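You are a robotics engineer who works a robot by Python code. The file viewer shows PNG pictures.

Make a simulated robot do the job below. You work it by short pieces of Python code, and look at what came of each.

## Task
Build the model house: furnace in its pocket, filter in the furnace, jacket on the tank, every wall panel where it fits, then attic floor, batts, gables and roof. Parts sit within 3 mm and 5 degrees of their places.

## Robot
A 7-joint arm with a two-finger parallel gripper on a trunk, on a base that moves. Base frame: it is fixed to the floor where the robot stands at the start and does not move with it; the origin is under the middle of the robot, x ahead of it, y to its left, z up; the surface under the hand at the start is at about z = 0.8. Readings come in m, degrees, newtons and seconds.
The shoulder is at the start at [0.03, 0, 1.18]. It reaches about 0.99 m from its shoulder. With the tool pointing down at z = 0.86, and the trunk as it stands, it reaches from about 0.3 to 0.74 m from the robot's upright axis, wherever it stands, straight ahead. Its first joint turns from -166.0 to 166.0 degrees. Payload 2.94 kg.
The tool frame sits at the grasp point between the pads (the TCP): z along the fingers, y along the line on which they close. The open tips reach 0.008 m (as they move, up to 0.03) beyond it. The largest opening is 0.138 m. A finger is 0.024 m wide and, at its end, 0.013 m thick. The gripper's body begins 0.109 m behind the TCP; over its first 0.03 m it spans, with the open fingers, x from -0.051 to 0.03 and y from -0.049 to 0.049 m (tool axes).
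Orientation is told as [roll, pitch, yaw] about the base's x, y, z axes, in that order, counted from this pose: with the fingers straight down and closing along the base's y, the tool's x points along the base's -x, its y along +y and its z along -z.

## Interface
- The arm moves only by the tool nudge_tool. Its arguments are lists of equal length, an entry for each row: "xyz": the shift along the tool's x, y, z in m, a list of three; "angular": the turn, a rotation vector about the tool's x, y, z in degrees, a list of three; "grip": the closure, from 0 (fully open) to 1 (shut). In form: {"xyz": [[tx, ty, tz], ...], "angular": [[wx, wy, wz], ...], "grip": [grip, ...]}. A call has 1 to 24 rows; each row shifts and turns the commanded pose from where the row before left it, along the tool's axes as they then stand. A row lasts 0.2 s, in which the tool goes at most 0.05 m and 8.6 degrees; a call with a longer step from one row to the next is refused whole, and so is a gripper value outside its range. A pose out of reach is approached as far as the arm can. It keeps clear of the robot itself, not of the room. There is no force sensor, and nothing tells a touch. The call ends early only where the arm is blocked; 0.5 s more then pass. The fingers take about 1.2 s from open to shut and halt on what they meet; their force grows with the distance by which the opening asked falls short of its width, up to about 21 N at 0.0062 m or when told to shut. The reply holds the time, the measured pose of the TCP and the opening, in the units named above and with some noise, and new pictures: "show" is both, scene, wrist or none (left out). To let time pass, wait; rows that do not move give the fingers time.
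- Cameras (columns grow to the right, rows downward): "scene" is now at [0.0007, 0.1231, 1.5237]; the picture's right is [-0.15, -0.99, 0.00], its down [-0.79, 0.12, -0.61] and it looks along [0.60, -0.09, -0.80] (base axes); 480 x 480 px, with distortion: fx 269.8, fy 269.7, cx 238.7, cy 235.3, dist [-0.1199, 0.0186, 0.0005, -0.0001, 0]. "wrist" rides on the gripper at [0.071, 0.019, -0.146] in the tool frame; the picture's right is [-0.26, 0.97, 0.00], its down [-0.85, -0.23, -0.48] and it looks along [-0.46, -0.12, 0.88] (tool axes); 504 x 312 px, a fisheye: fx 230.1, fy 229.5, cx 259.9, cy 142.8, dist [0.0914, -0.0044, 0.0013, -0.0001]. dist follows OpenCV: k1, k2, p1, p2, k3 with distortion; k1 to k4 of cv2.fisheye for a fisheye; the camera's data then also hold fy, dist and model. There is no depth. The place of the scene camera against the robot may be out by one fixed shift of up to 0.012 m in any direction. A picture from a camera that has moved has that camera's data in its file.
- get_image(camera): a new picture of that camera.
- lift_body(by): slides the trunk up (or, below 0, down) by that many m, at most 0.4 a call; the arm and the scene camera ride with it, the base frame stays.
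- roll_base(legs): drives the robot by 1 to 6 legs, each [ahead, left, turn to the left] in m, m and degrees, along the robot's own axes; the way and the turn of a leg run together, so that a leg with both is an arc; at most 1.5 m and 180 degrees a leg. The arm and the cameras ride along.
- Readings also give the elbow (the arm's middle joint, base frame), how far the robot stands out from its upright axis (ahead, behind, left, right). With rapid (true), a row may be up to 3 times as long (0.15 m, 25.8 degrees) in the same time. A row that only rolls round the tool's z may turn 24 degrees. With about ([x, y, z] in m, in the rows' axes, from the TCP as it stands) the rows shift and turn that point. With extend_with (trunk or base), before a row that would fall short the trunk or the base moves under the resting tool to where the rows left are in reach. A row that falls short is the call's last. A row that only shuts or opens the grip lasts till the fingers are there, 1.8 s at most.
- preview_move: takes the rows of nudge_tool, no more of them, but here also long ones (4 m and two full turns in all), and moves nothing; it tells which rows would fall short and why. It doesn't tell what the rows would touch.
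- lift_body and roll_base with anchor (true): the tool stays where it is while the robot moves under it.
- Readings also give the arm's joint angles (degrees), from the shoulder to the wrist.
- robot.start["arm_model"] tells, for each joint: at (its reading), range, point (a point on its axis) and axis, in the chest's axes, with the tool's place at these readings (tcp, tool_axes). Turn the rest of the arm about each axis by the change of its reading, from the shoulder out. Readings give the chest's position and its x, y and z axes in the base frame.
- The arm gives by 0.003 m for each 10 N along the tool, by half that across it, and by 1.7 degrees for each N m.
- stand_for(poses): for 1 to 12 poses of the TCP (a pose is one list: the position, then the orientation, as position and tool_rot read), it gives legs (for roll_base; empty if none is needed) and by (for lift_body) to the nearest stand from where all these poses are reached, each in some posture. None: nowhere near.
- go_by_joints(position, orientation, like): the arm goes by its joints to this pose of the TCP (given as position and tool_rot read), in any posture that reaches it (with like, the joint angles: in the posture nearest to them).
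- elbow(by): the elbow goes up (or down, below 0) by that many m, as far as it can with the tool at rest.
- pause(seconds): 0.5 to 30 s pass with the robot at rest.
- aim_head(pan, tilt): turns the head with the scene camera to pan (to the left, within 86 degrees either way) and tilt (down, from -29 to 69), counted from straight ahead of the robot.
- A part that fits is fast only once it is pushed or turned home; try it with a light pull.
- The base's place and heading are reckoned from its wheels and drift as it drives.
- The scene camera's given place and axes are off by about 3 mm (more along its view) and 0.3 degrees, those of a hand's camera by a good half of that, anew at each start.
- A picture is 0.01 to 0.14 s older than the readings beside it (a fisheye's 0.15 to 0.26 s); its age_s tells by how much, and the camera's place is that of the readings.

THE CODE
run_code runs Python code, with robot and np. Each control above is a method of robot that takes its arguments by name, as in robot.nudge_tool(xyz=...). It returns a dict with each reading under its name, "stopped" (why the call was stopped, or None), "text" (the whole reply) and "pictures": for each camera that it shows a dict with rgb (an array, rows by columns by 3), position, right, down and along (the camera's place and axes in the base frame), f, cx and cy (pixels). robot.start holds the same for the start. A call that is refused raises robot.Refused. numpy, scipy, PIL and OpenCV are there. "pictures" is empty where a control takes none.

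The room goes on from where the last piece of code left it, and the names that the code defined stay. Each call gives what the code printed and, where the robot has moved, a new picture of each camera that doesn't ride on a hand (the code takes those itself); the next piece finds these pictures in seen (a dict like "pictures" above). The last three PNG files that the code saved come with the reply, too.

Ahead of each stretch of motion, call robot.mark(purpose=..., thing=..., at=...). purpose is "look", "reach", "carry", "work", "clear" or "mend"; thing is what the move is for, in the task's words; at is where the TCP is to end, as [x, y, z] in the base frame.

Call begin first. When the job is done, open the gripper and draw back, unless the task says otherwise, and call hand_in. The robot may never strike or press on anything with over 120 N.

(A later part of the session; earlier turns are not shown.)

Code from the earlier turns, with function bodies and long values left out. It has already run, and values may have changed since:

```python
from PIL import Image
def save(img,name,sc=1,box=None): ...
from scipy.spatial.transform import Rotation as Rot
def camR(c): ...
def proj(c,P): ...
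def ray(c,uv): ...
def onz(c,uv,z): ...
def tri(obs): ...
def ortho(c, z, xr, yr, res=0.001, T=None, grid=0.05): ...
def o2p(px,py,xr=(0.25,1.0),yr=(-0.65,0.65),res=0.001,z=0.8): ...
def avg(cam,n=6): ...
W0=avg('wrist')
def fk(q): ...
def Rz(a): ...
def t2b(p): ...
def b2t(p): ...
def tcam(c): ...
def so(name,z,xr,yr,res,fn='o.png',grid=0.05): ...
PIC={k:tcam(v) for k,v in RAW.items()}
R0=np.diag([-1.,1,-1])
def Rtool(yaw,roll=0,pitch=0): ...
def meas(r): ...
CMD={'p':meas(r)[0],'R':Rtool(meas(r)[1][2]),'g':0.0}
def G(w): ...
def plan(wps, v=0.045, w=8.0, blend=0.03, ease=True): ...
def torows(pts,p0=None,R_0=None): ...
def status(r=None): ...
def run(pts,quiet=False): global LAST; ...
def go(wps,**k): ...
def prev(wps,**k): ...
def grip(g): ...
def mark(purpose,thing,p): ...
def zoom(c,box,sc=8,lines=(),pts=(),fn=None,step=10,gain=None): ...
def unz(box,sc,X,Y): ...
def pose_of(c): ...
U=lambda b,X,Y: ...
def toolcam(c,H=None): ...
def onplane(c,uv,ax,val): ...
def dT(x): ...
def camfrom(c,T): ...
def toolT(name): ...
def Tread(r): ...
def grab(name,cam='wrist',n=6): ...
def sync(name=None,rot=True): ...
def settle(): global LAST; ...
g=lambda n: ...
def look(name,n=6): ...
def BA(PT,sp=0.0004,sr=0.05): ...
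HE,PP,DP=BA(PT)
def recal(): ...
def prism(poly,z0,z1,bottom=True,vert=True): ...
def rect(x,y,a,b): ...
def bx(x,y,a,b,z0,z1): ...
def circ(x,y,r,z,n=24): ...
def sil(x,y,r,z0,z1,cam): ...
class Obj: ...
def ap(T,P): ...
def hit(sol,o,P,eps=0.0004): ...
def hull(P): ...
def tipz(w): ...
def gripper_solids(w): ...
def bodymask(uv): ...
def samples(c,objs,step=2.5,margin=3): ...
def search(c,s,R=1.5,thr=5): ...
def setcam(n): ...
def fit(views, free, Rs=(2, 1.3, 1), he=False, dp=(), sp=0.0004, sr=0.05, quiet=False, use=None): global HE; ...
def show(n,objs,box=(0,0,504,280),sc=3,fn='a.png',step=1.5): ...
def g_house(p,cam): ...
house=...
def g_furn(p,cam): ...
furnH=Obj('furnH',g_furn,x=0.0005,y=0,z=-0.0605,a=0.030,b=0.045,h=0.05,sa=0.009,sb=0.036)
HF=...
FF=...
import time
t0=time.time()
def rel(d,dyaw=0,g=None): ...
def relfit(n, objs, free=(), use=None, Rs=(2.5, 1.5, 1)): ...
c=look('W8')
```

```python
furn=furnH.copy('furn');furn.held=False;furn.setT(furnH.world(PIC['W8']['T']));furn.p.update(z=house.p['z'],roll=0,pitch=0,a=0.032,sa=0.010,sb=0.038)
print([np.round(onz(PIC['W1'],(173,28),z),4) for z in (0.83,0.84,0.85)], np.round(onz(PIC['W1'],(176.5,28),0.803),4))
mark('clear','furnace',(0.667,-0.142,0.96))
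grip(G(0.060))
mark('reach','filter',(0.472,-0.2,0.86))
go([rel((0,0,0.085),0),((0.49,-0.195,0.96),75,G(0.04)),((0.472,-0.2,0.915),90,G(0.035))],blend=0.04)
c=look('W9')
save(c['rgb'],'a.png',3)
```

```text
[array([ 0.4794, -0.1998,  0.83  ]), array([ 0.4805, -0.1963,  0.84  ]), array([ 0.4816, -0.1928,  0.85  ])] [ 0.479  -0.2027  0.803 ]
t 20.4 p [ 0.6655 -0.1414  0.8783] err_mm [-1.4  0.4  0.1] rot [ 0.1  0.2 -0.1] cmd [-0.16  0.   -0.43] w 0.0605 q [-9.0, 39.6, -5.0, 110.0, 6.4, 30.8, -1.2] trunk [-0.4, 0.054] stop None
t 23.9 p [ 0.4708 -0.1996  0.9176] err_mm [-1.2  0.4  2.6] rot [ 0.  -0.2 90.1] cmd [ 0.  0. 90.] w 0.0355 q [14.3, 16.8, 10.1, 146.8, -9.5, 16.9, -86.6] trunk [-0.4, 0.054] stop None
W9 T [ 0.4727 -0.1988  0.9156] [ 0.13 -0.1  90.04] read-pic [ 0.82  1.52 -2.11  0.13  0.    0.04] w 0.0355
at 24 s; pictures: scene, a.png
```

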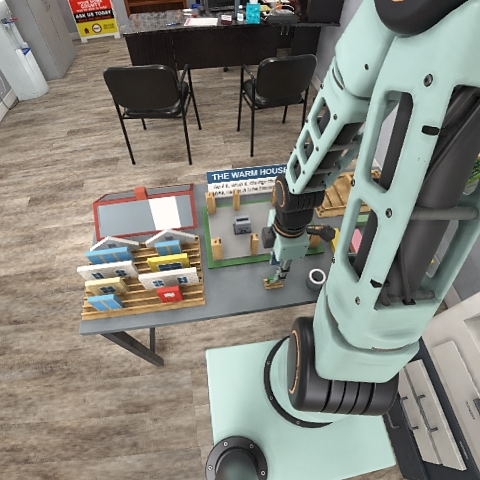

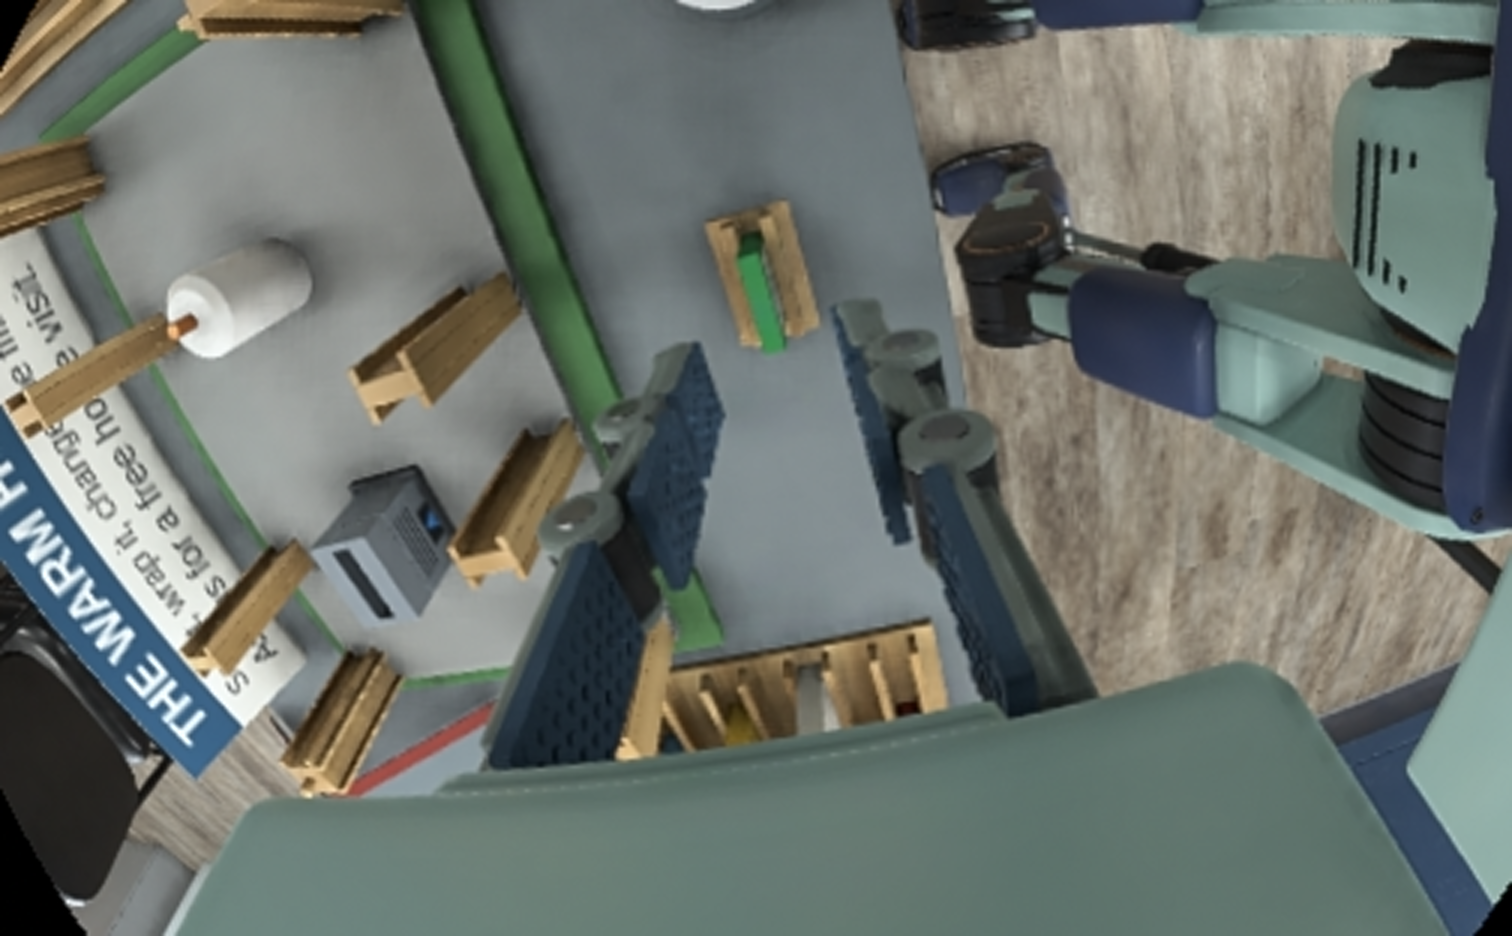

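```python
def g_box(p,cam): return prism(rect(0,0,p['a'],p['b']),0,p['h']),[bx(0,0,p['a'],p['b'],0,p['h'])]
def g_top(p,cam): return prism(rect(0,0,p['a'],p['b']),p.get('z0',0),p['h'],bottom=False),[bx(0,0,p['a'],p['b'],0,p['h'])]
for n in('W6','W7','W8'): pass
fit({'W1':[house],'W2':[house],'W6':[house,furnH],'W7':[house,furnH],'W9':[house,furn]},[(house,k,0.003) for k in 'xyz']+[(house,'yaw',0.5),(furn,'x',0.002),(furn,'y',0.002),(furn,'yaw',1),(furn,'h',0.002),(house,'py',0.001),(house,'ph',0.002)],he=True,dp=('W1','W2','W6','W7','W9'),Rs=(3,2,1.2))
show('W9',[house,furn],(0,0,260,270),5,'a.png')
zoom(PIC['W9'],(225,55,285,130),14,fn='b.png',step=5)
zoom(PIC['W1'],(150,5,200,50),18,fn='c.png',step=5)
```

```text
house: x=667.54(0.25) y=-201.79(0.25) z=818.84(0.41) yaw=-0.14(0.09) 
furn: x=667.71(1.18) y=-141.78(0.70) yaw=0.12(0.62) h=49.38(1.11) 
house: py=59.60(0.10) ph=1.54(0.30) 
HE [ 1.79  0.4  -0.55] [-0.123 -0.137  0.027]
 dp W1 [-1.11  0.59 -0.3 ] [-0.044 -0.089  0.007]
 dp W2 [ 0.37  2.64 -0.76] [-0.333  0.048 -0.053]
 dp W6 [0.7  0.2  0.69] [ 0.004  0.023 -0.017]
 dp W7 [0.49 0.24 0.27] [-0.024 -0.013  0.006]
 dp W9 [ 1.13 -0.04 -0.65] [0.078 0.079 0.029]
W1/house:946,0.24 W2/house:1053,0.18 W6/house:1395,0.21 W7/house:1532,0.22 W9/house:1292,0.25 W9/furn:91,0.13
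at 24 s; pictures: a.png, b.png, c.png
```

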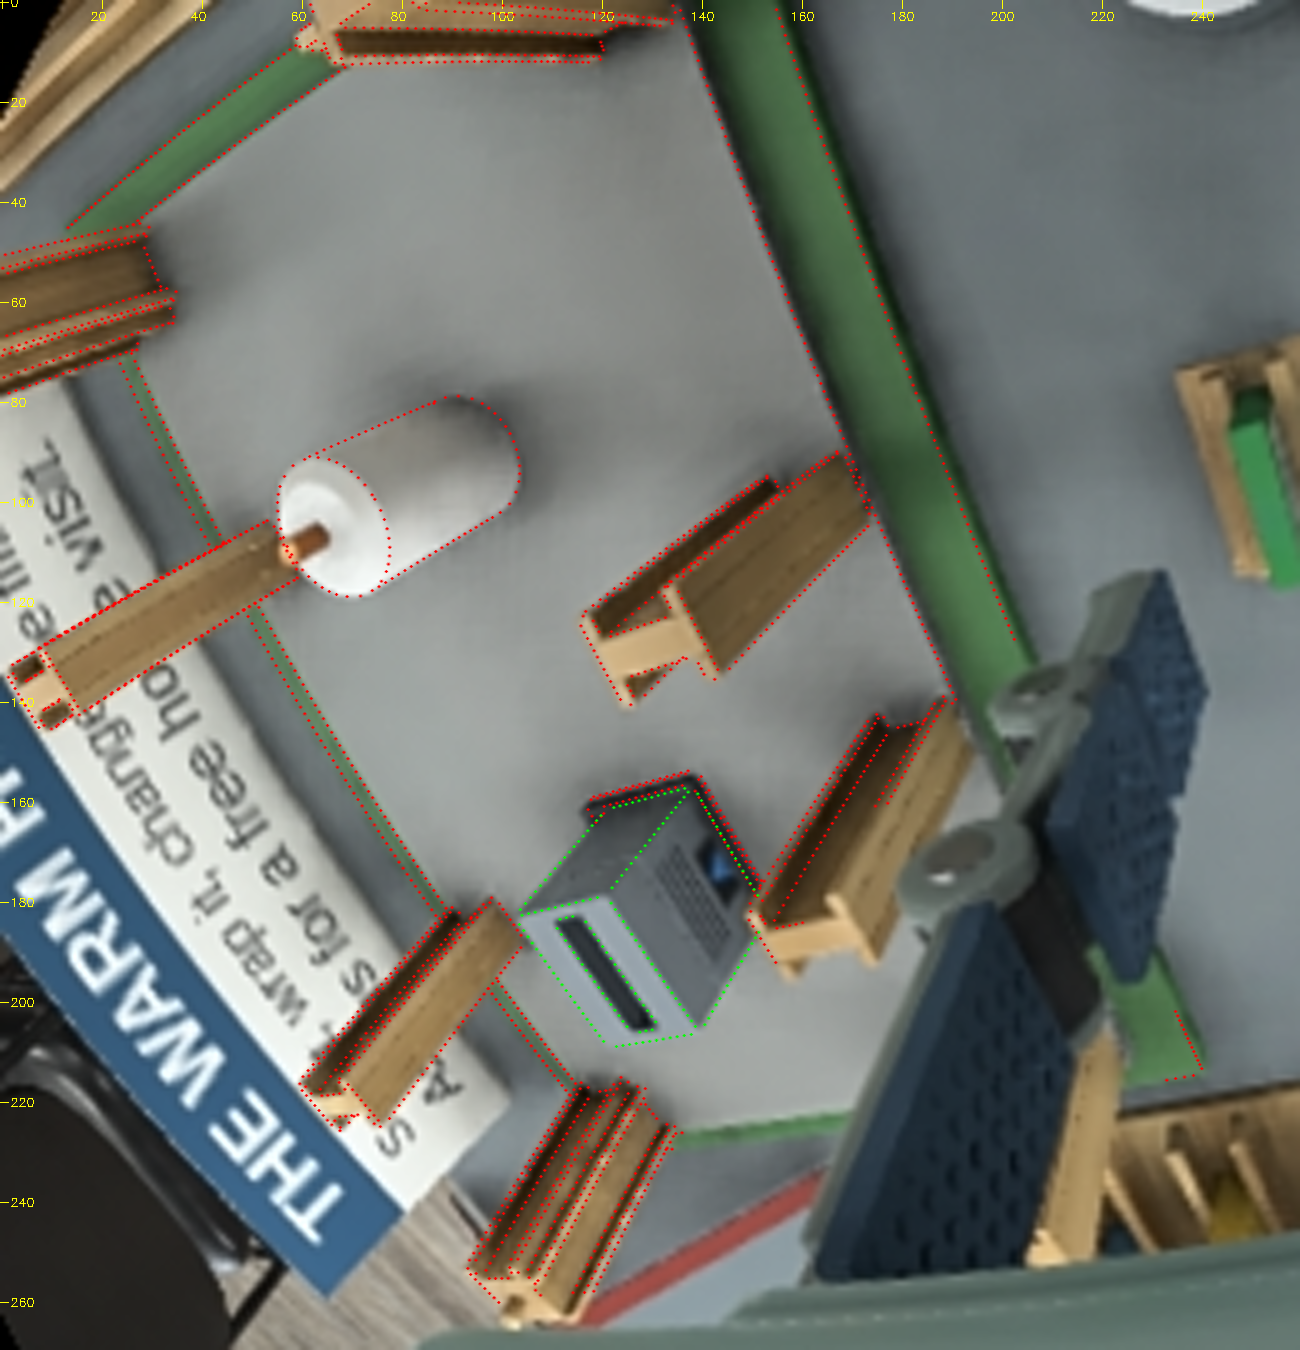

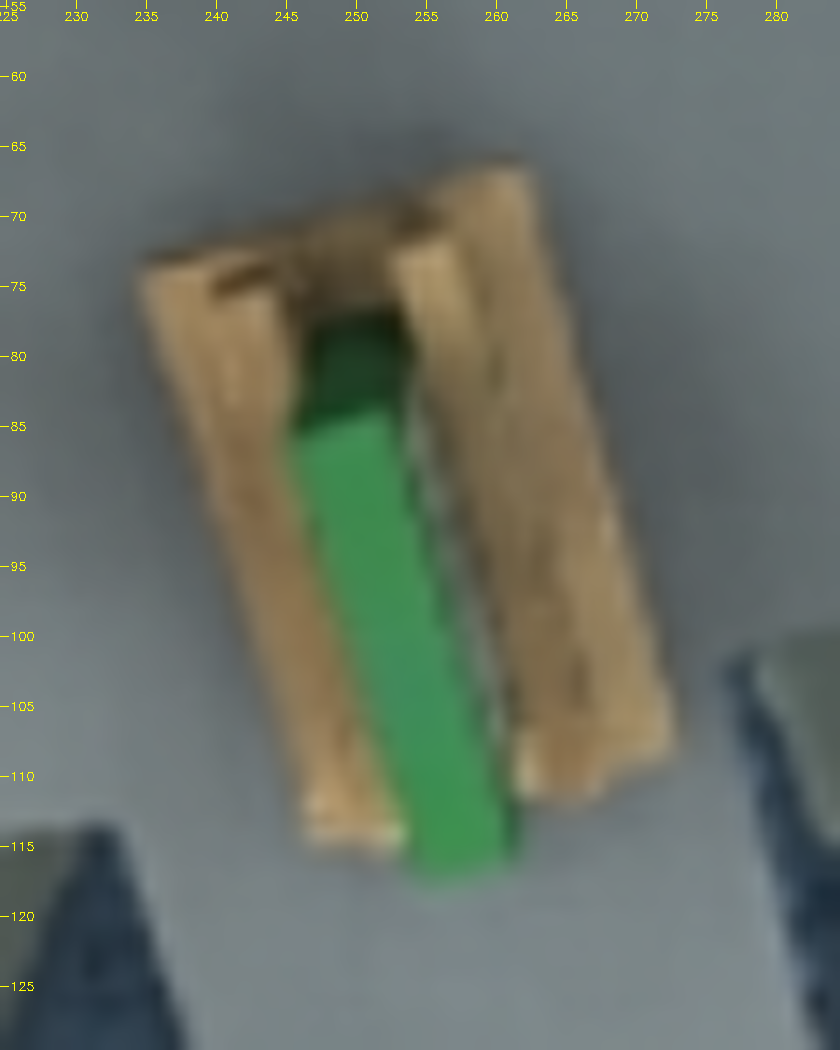

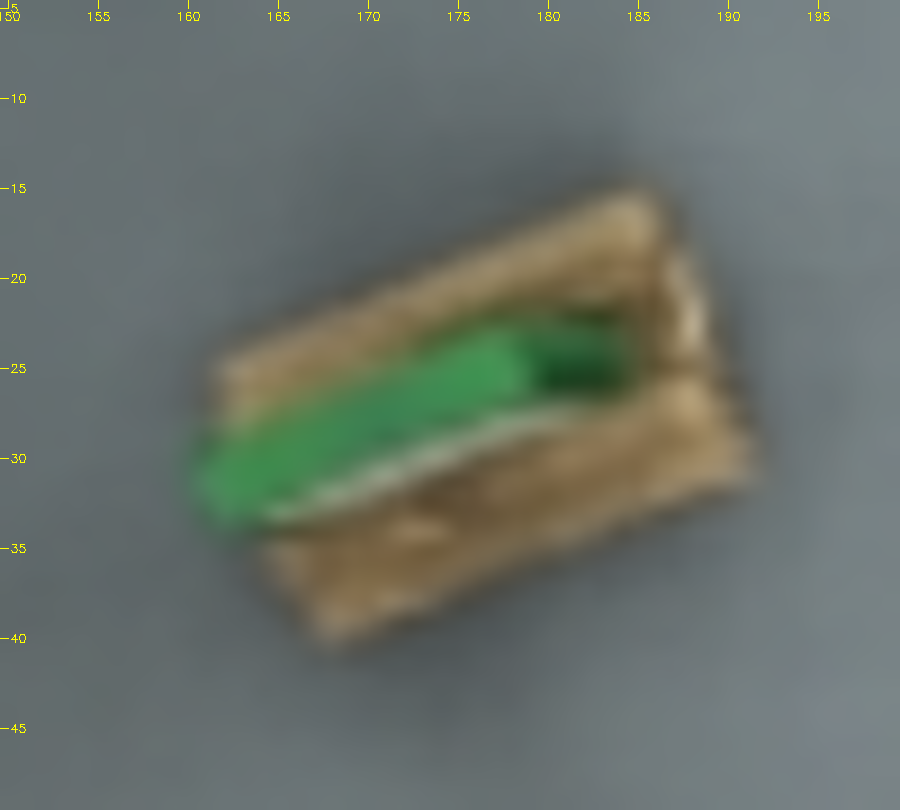

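```python
print(tri([(PIC['W9'],(253.4,100.5)),(PIC['W1'],(169.7,27.8))]))
pc=tri([(PIC['W9'],(253.4,100.5)),(PIC['W1'],(169.7,27.8))])[0]
filt=Obj('filt',g_box,x=pc[0],y=pc[1],z=0.804,a=0.007,b=0.035,h=pc[2]-0.804)
def g_hold(p,cam):
    return prism(rect(0,0,0.03,0.052),0,0.004,False,False),[bx(s*0.0065,0,0.004,0.052,0,0.014) for s in(-1,1)]
holder=Obj('holder',g_hold,x=pc[0],y=pc[1],z=0.8)
fit({'W1':[filt,holder],'W9':[filt,holder]},[(filt,k,0.003) for k in 'x y a b h'.split()]+[(filt,'yaw',2),(filt,'z',0.002)])
show('W9',[filt,holder],(225,55,285,130),14,'a.png')
zoom(PIC['S6'],(255,265,295,300),24,fn='b.png',step=5)
```

```text
(array([ 0.47739955, -0.2016815 ,  0.83863575]), [array([0.1, 0. ]), array([0. , 0.1])])
filt: x=477.97(0.19) y=-201.40(0.47) a=7.44(0.33) b=35.67(0.74) h=35.49(1.73) yaw=-0.02(0.79) z=804.43(1.62) 
W1/filt:23,0.21 W9/filt:52,0.16
at 24 s; pictures: a.png, b.png
```

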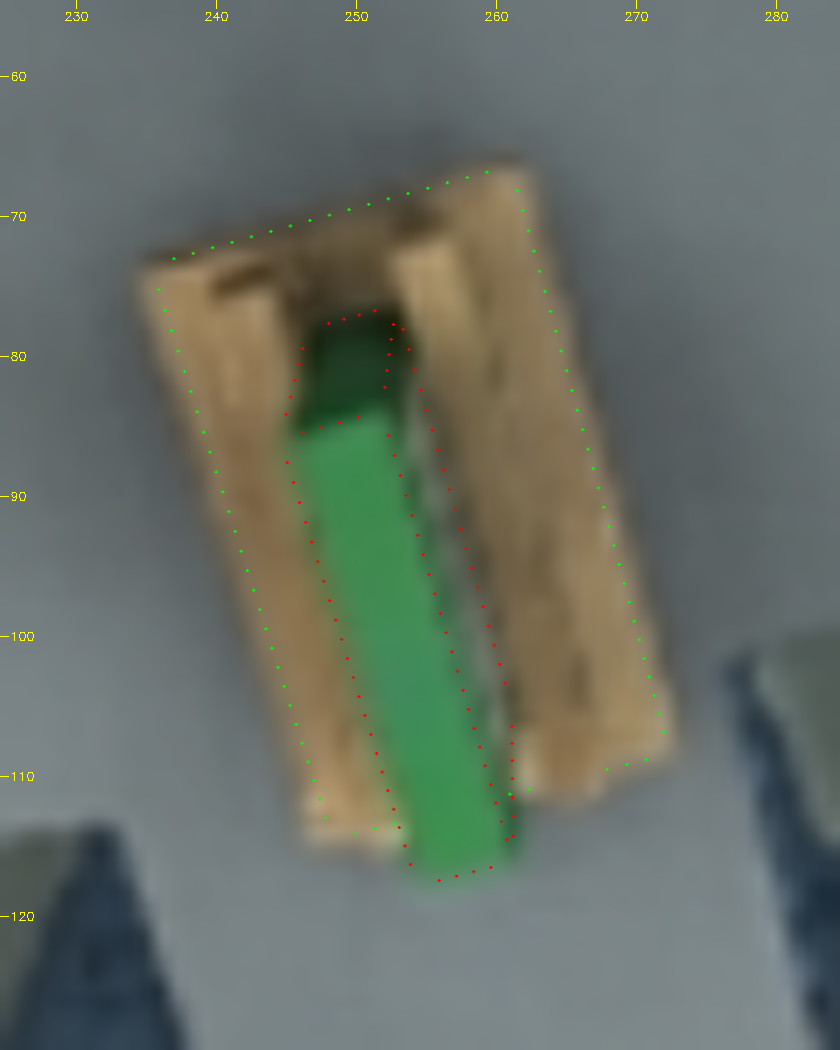

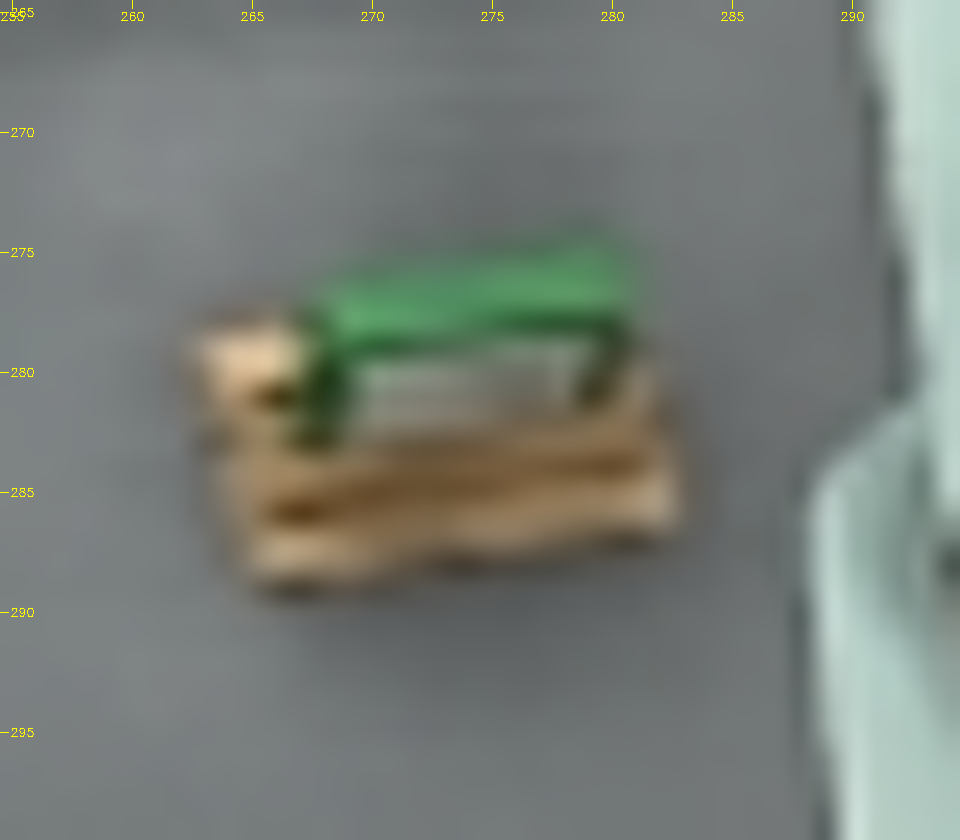

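```python
tc=camfrom(W0,HE)
for uv,s in(((232.9,113.3),-1),((241.2,138),-1),((276.5,101),1)): print(np.round(onplane(tc,uv,1,s*0.0355/2),4),np.round(onplane(tc,uv,0,0.0115 if uv[1]<120 else -0.0115),4))
c=PIC['W7'];W=furnH.world(c['T'])
for h in (0.02,0.025,0.028,0.03,0.035): print(h,np.round(proj(c,ap(W,np.array([[-0.016,0.0225,h],[0.005,0,h],[0.005,-0.019,h]]))),1).tolist())
c=PIC['W2']
fs=Obj('f',g_box,x=0.6365,y=-0.692,z=0.8,yaw=-21,a=0.032,b=0.045,h=0.028)
zoom(PIC['W7'],(225,85,300,150),14,fn='a.png',step=5,gain=1)
im=PIC['W7']['rgb'];print(im[120:140,255,1]); print(np.round(proj(PIC['W7'],ap(W,np.array([[-0.005,0,0.05],[0.005,0,0.05]]))),1))
```

```text
[ 0.0118 -0.0177  0.0256] [ 0.0115 -0.0179  0.0265]
[-0.011  -0.0177  0.0246] [-0.0115 -0.018   0.0257]
[-0.0047  0.0177  0.0772] [0.0115 0.0185 0.029 ]
0.02 [[279.0, 92.0], [260.0, 120.7], [239.5, 126.0]]
0.025 [[279.5, 93.7], [259.9, 123.0], [239.1, 128.4]]
0.028 [[279.7, 94.7], [259.9, 124.4], [238.8, 129.9]]
0.03 [[279.9, 95.4], [259.9, 125.4], [238.6, 130.9]]
0.035 [[280.4, 97.3], [259.9, 127.8], [238.1, 133.5]]
[149 150 152 154 140  86  32  24  30  38  43  43  43  44  44  41  46  78
 148 150]
[[256.2 124.6]
 [259.9 136.1]]
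at 24 s; pictures: a.png
```

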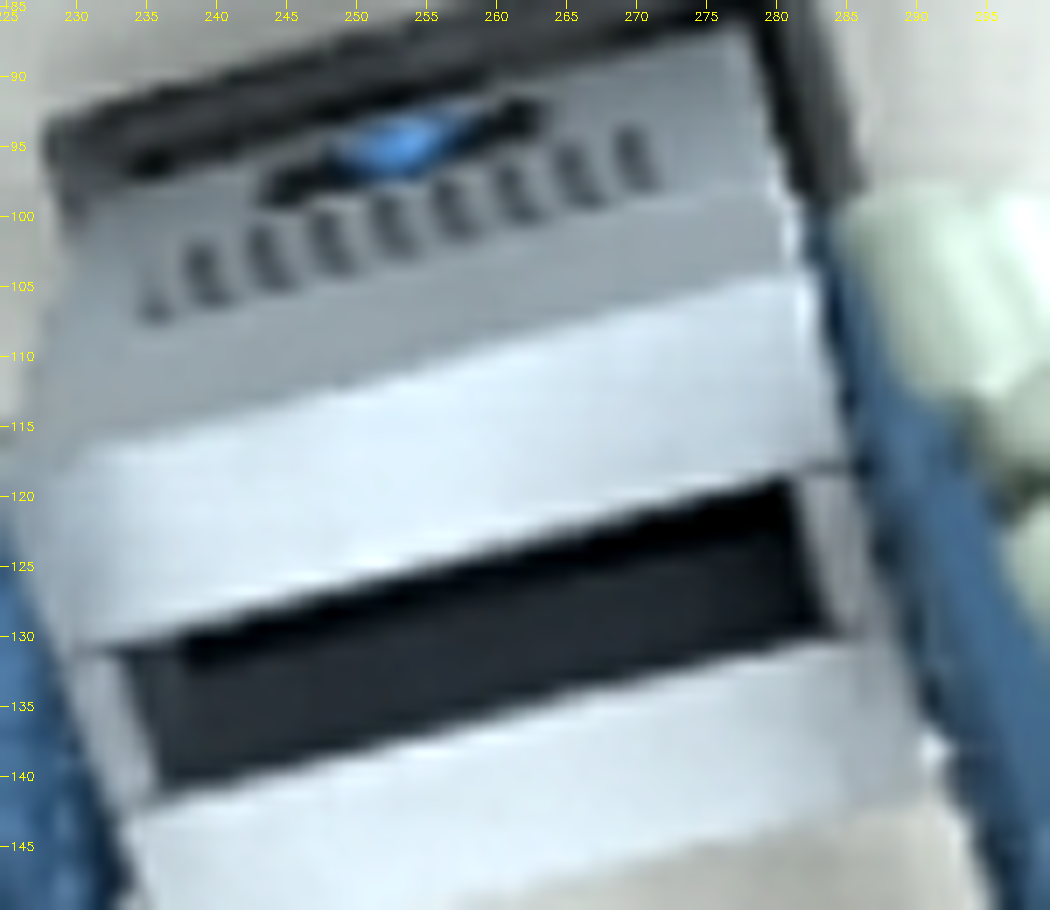

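```python
def eul(T): return Rot.from_matrix(T[:3,:3]@R0).as_euler('xyz',degrees=True)
def sync(n): CMD['p']=PIC[n]['T'][:3,3].copy()
sync('W9')
go([((0.478,-0.2014,0.885),None,G(0.026)),((0.478,-0.2014,0.854),None,None)],v=0.025)
grip(1.0)
mark('carry','filter',(0.6675,-0.142,0.90))
go([((0.478,-0.2014,0.975),None,None),((0.6675,-0.142,0.975),None,None),((0.6675,-0.142,0.929),None,None)],blend=0.03)
c=look('W10')
filtH=filt.copy('filtH');filtH.held=True;filtH.p.update(x=0,y=0,z=-0.050,yaw=-90,a=0.007,b=0.035,h=0.036)
show('W10',[house,furn,filtH],(100,0,420,240),4,'a.png');zoom(c,(205,60,315,170),9,fn='b.png')
```

```text
t 25.5 p [ 0.4761 -0.2022  0.8528] err_mm [-1.9 -0.8 -1.2] rot [ 0.1 -0.2 90. ] cmd [ 0.  0. 90.] w 0.0254 q [7.6, 30.8, 2.5, 145.0, -14.5, 4.5, -82.1] trunk [-0.4, 0.054] stop None
t 26.3 p [ 0.4762 -0.2015  0.8548] err_mm [-1.8 -0.1  0.8] rot [ 0.  -0.1 90. ] cmd [ 0.  0. 90.] w 0.0082 q [7.6, 30.5, 2.6, 145.1, -14.4, 4.7, -82.0] trunk [-0.4, 0.054] stop None
t 28.8 p [ 0.6641 -0.1417  0.9306] err_mm [-3.4  0.3  1.6] rot [ 0.  -0.1 90. ] cmd [ 0.  0. 90.] w 0.0082 q [4.4, 33.5, 11.4, 110.4, -10.2, 37.0, -77.7] trunk [-0.4, 0.054] stop None
W10 T [ 0.665  -0.1409  0.9299] [ 7.00e-02 -6.00e-02  9.01e+01] read-pic [ 0.76  0.89 -0.94  0.07 -0.04  0.1 ] w 0.0082
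at 29 s; pictures: scene, a.png, b.png
```

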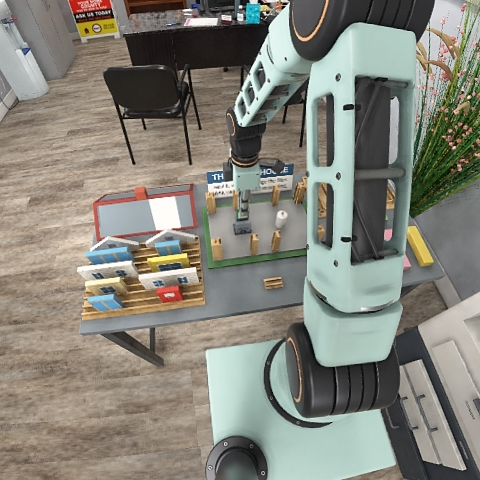

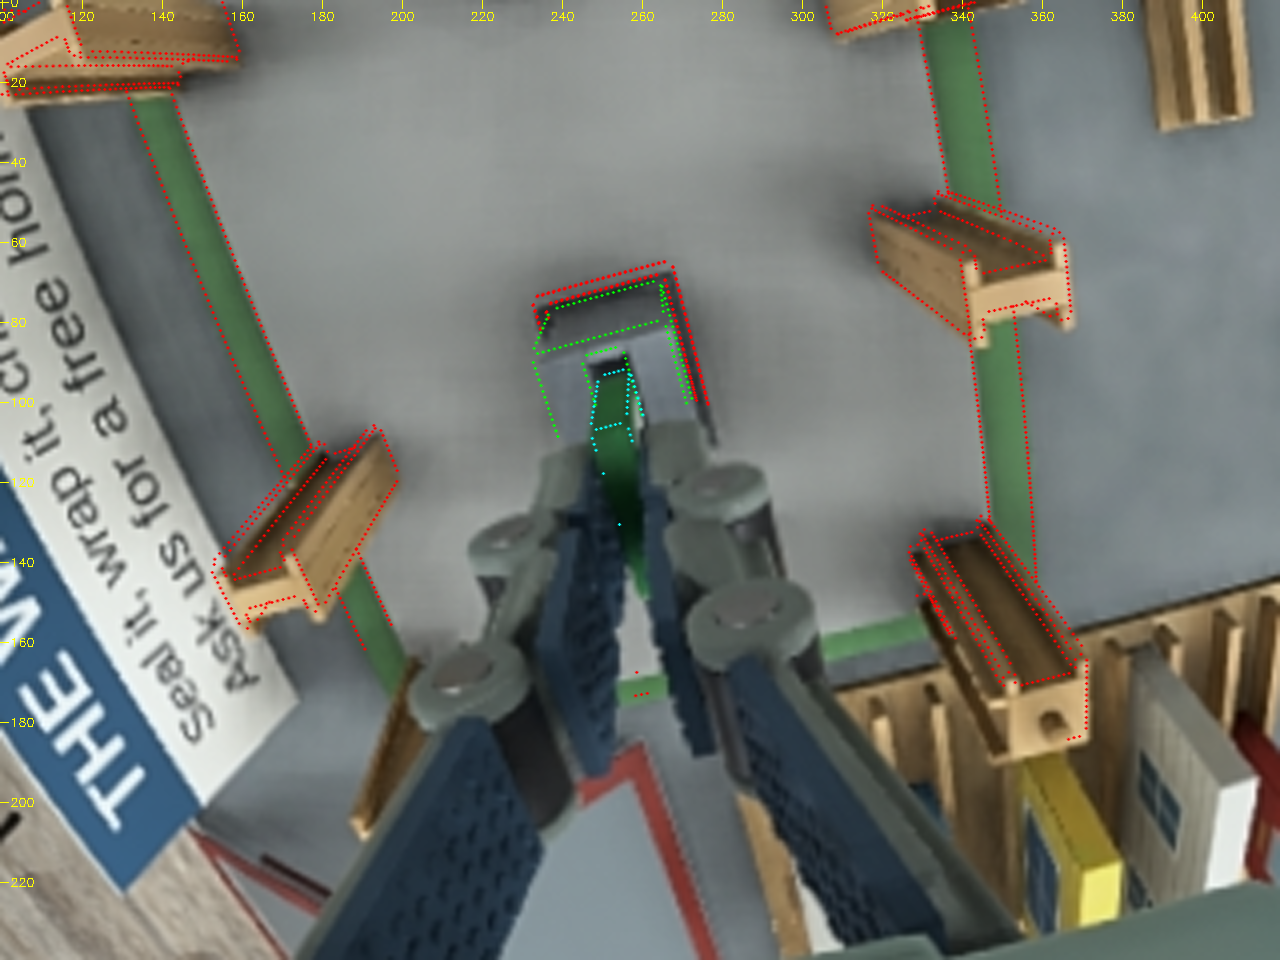

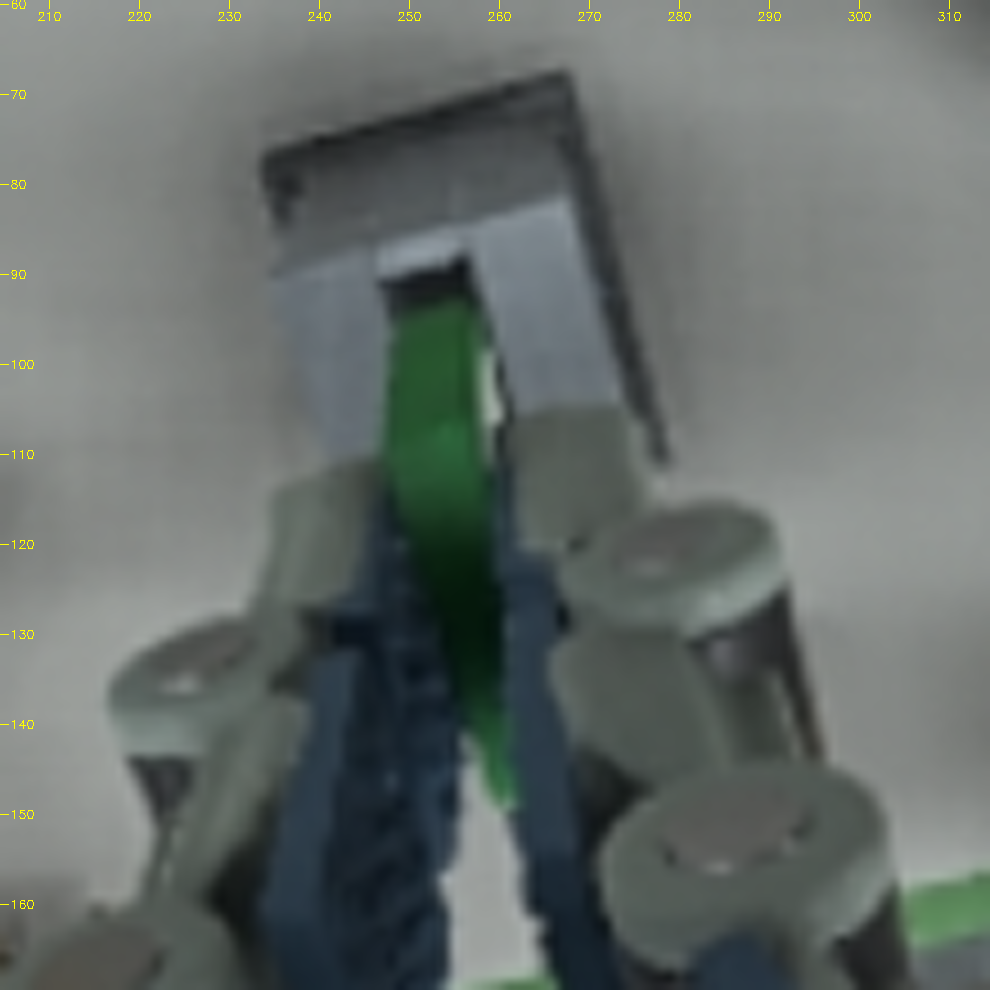

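```python
def relfit(n,objs,free=(),use=None,Rs=(4,2.5,1.2),sp=0.0015,sr=0.12,quiet=False):
    use=use or [house]
    fit({n:objs},[],dp=(n,),use=use,sp=sp,sr=sr,Rs=Rs[:-1],quiet=True)
    fit({n:objs},list(free),dp=(n,),use=use,sp=sp,sr=sr,Rs=(2,Rs[-1]),quiet=quiet)
filtH.p.update(a=0.008)
relfit('W10',[house,furn,filtH],[(furn,'x',0.001),(furn,'y',0.001),(furn,'yaw',0.5),(filtH,'x',0.002),(filtH,'y',0.0005),(filtH,'z',0.001),(filtH,'roll',1)])
print(np.round(filtH.world(PIC['W10']['T']),4))
show('W10',[house,furn,filtH],(215,60,295,160),10,'a.png')
```

```text
furn: x=667.05(0.27) y=-141.86(0.20) yaw=-0.05(0.45) 
filtH: x=0.69(0.52) y=0.14(0.27) z=-49.95(0.97) roll=-0.15(0.81) 
 dp W10 [ 2.32 -0.21  0.52] [0.001 0.029 0.125]
W10/house:794,0.23 W10/furn:56,0.27 W10/filtH:21,0.38
[[ 1.000e+00  5.000e-04  1.100e-03  6.650e-01]
 [-5.000e-04  1.000e+00  2.100e-03 -1.425e-01]
 [-1.100e-03 -2.100e-03  1.000e+00  8.794e-01]
 [ 0.000e+00  0.000e+00  0.000e+00  1.000e+00]]
at 29 s; pictures: a.png
```

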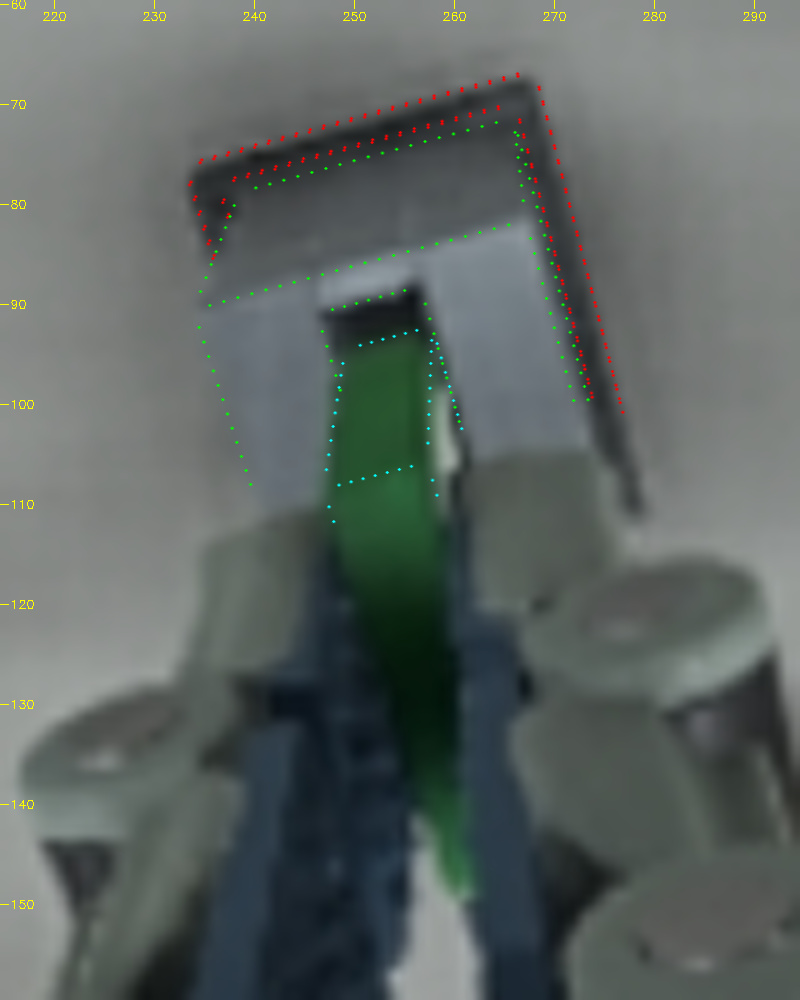

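```python
go([rel((0.0021,0.0006,-0.005)),rel((0.0021,0.0006,-0.0085))],v=0.006)
c=look('W11')
relfit('W11',[house,furn,filtH],[(furn,'x',0.0005),(furn,'y',0.0005),(filtH,'x',0.0005),(filtH,'y',0.0003)])
print(np.round(filtH.world(PIC['W11']['T']),4))
zoom(c,(225,70,285,130),16,fn='b.png',step=5)
```

```text
t 30.1 p [ 0.6682 -0.1411  0.9212] err_mm [-1.4  0.3  0.7] rot [ 0.  -0.1 90. ] cmd [ 0.  0. 90.] w 0.0082 q [4.0, 34.9, 11.1, 109.9, -10.6, 36.1, -77.3] trunk [-0.4, 0.054] stop None
W11 T [ 0.6685 -0.1404  0.9187] [ 0.   -0.15 90.03] read-pic [ 0.81  0.58 -2.62  0.    0.05  0.03] w 0.0082
furn: x=667.01(0.19) y=-141.83(0.20) 
filtH: x=0.69(0.29) y=0.06(0.20) 
 dp W11 [ 2.02  0.7  -0.97] [-0.049  0.109  0.058]
W11/house:815,0.24 W11/furn:63,0.23 W11/filtH:21,0.27
[[ 1.000e+00  6.000e-04  9.000e-04  6.677e-01]
 [-6.000e-04  1.000e+00  2.000e-03 -1.417e-01]
 [-9.000e-04 -2.000e-03  1.000e+00  8.697e-01]
 [ 0.000e+00  0.000e+00  0.000e+00  1.000e+00]]
at 31 s; pictures: scene, b.png
```

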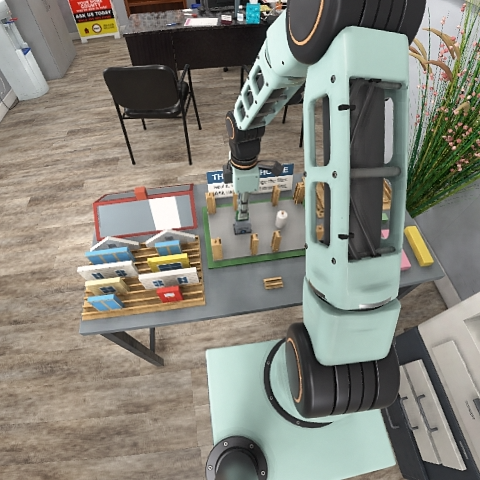

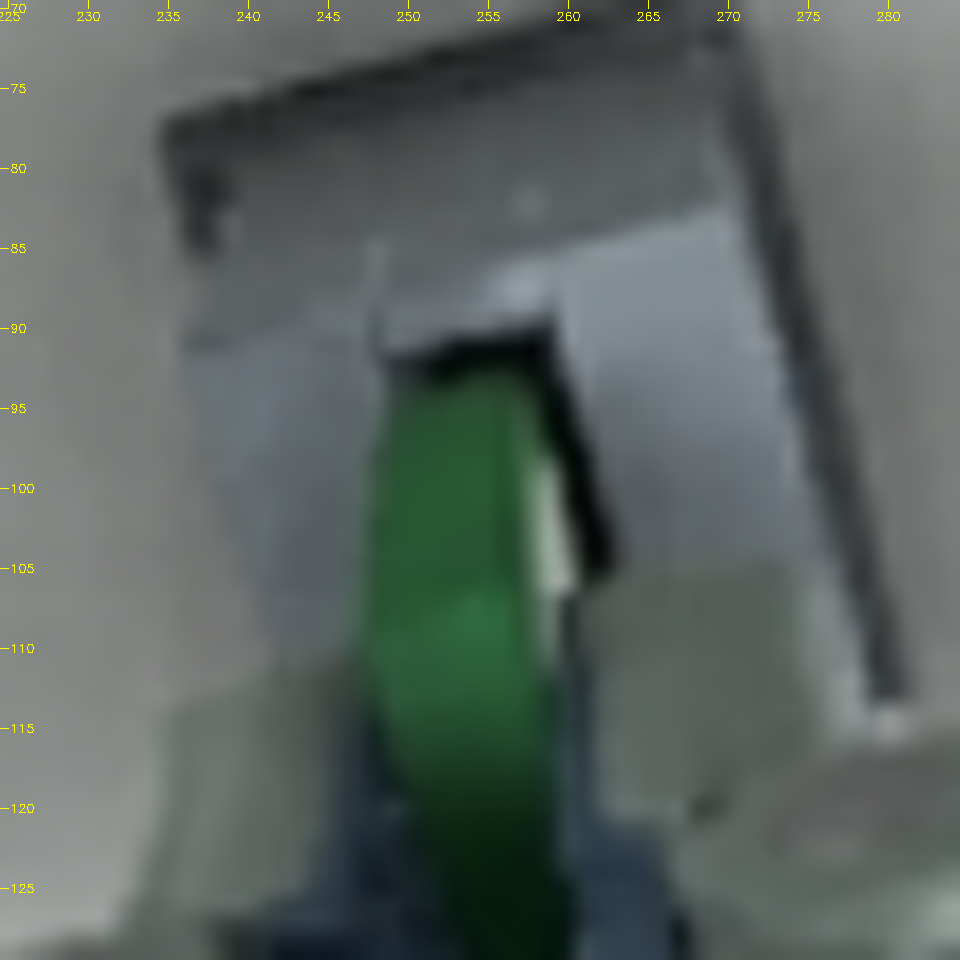

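```python
go([rel((-0.0006,0,-0.0005)),rel((-0.0006,0,-0.0165))],v=0.006,blend=0)
c=look('W12')
relfit('W12',[house,furn,filtH],[(furn,'x',0.0005),(furn,'y',0.0005),(filtH,'x',0.001),(filtH,'z',0.002)])
print(np.round(filtH.world(PIC['W12']['T']),4))
a=zoom(c,(225,70,285,160),10,step=5);b=zoom(PIC['W11'],(225,70,285,160),10,step=5);Image.fromarray(np.hstack([b,a])).save('a.png')
```

```text
t 31.8 p [ 0.6672 -0.14    0.9045] err_mm [-1.8  1.4  0.5] rot [ 0.  -0.1 90. ] cmd [ 0.  0. 90.] w 0.0082 q [3.6, 37.0, 10.6, 110.0, -11.1, 34.0, -76.9] trunk [-0.4, 0.054] stop None
W12 T [ 0.6676 -0.1408  0.9033] [ 1.500e-01 -3.000e-02  9.001e+01] read-pic [-0.72  0.47 -1.31  0.15 -0.07  0.01] w 0.0082
furn: x=667.21(0.20) y=-141.70(0.20) 
filtH: x=0.81(0.58) z=-49.93(1.59) 
 dp W12 [ 1.38 -0.3   0.62] [0.061 0.002 0.045]
W12/house:861,0.23 W12/furn:58,0.34 W12/filtH:11,0.31
[[ 1.000e+00  6.000e-04  1.500e-03  6.678e-01]
 [-6.000e-04  1.000e+00  2.200e-03 -1.414e-01]
 [-1.500e-03 -2.200e-03  1.000e+00  8.527e-01]
 [ 0.000e+00  0.000e+00  0.000e+00  1.000e+00]]
at 32 s; pictures: scene, a.png
```

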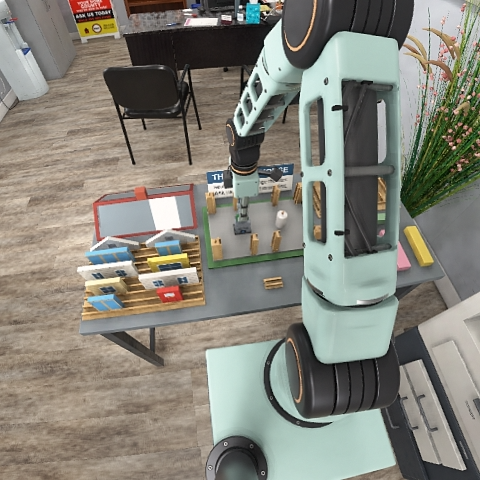

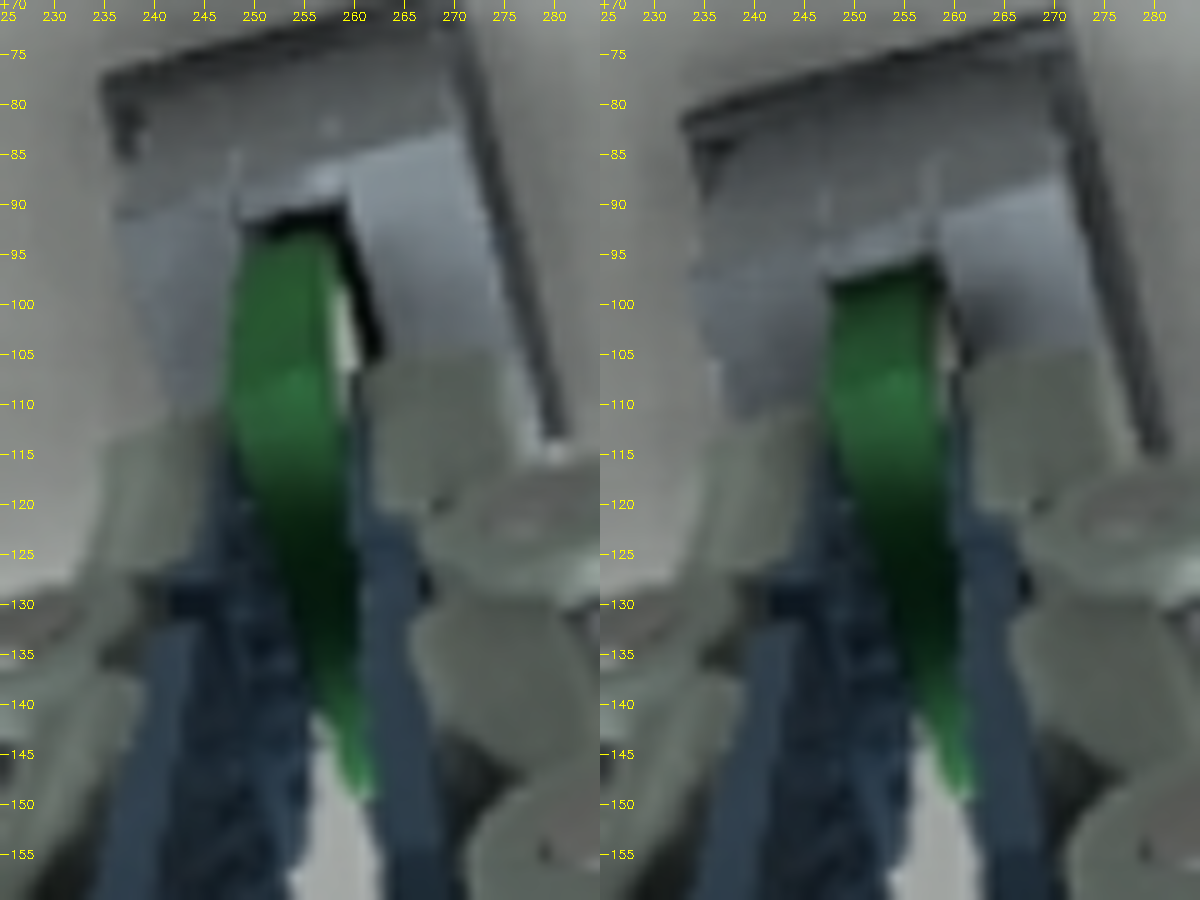

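```python
filt.setT(filtH.world(PIC['W12']['T']));filt.p.update(a=0.008,b=0.035,h=0.036)
sync('W12')
pj=onz(PIC['W1'],(111.8,42.8),0.85);print(pj)
mark('clear','filter',(0.667,-0.142,0.96))
grip(G(0.024))
mark('reach','jacket',(pj[0],pj[1],0.86))
go([rel((0,0,0.062)),((pj[0],pj[1],0.965),None,G(0.075)),((pj[0],pj[1],0.92),None,None)],blend=0.03)
c=look('W13')
save(c['rgb'],'a.png',3)
```

```text
[ 0.45853175 -0.31614242  0.85      ]
t 33.1 p [ 0.6671 -0.1401  0.9046] err_mm [-0.8  2.1  1.9] rot [ 0.  -0.1 90. ] cmd [ 0.  0. 90.] w 0.024 q [3.6, 36.9, 10.6, 110.0, -11.1, 34.1, -76.9] trunk [-0.4, 0.054] stop None
t 35.6 p [ 0.4559 -0.3142  0.9216] err_mm [-2.6  1.9  1.6] rot [ 0.1 -0.1 90.2] cmd [ 0.  0. 90.] w 0.0749 q [35.1, 17.8, 7.3, 143.0, -6.7, 19.5, -113.0] trunk [-0.4, 0.054] stop None
W13 T [ 0.4585 -0.3146  0.9206] [4.000e-02 1.400e-01 9.019e+01] read-pic [-0.32  2.43 -1.28  0.14 -0.14 -0.11] w 0.0749
at 36 s; pictures: scene, a.png
```

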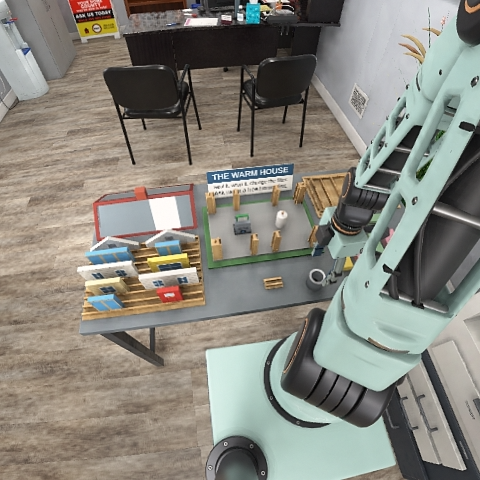

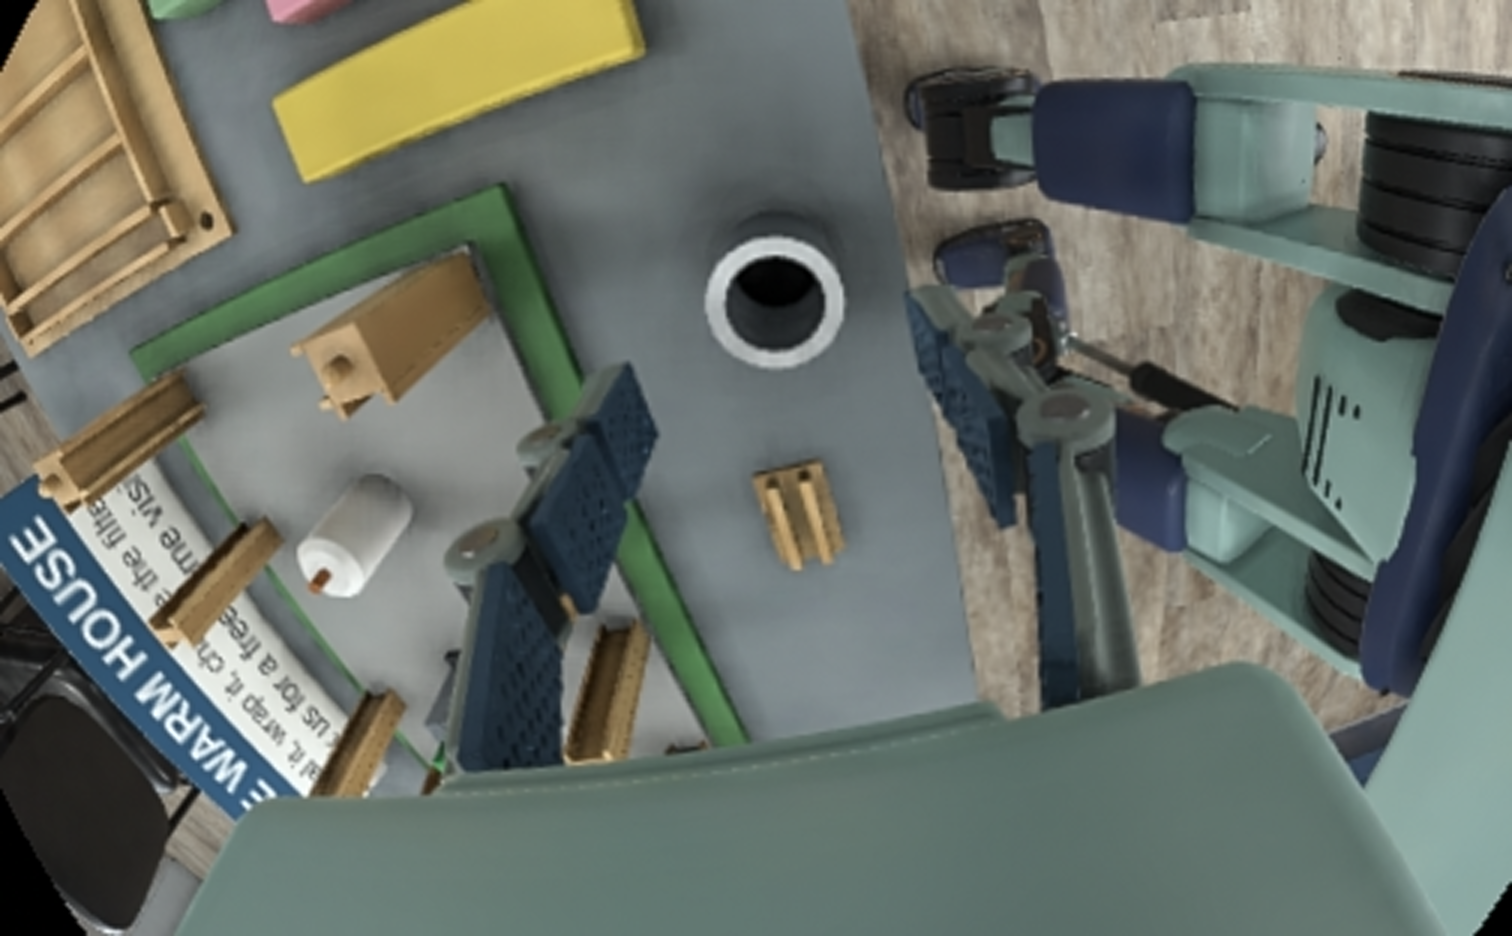

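```python
def g_tube(p,cam):
    E=[circ(0,0,p['R'],p['h']),circ(0,0,p['r'],p['h']),circ(0,0,p['R'],0),sil(0,0,p['R'],0,p['h'],cam)]
    S=[];n=12
    for i in range(n):
        a=2*np.pi*np.array([i,i+1])/n
        S.append(hull([(r*np.cos(t),r*np.sin(t),z) for t in a for r in(p['r']*1.04,p['R']) for z in(0,p['h'])]))
    return np.concatenate(E),S
_tubeS={}
def g_tube(p,cam):
    E=[circ(0,0,p['R'],p['h']),circ(0,0,p['r'],p['h']),circ(0,0,p['R'],0),sil(0,0,p['R'],0,p['h'],cam)]
    return np.concatenate(E),[('c',0,0,p['R'],0,p['h'])]
relfit('W13',[house,furn])
pc,res=tri([(PIC['W13'],(258,100.3)),(PIC['W1'],(111.8,42.8))]);print(pc,res)
jack=Obj('jack',g_tube,x=pc[0],y=pc[1],z=0.8,R=0.0235,r=0.0175,h=pc[2]-0.8)
fit({'W1':[jack],'W13':[jack]},[(jack,k,0.003) for k in 'x y R r h'.split()])
show('W13',[jack],(220,55,300,135),10,'a.png')
print(PIC['W13']['T'][:3,3])
```

```text
dp W13 [0.36 0.44 0.55] [ 0.    -0.079  0.126]
W13/house:827,0.24
[ 0.45799754 -0.31753118  0.84781171] [array([-0.2,  0. ]), array([-0. , -0.1])]
jack: x=458.15(0.13) y=-317.05(0.15) R=22.91(0.12) r=16.67(0.16) h=48.93(0.39) 
W1/jack:68,0.14 W13/jack:89,0.09
[ 0.45808021 -0.31495735  0.92006995]
at 36 s; pictures: a.png
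```

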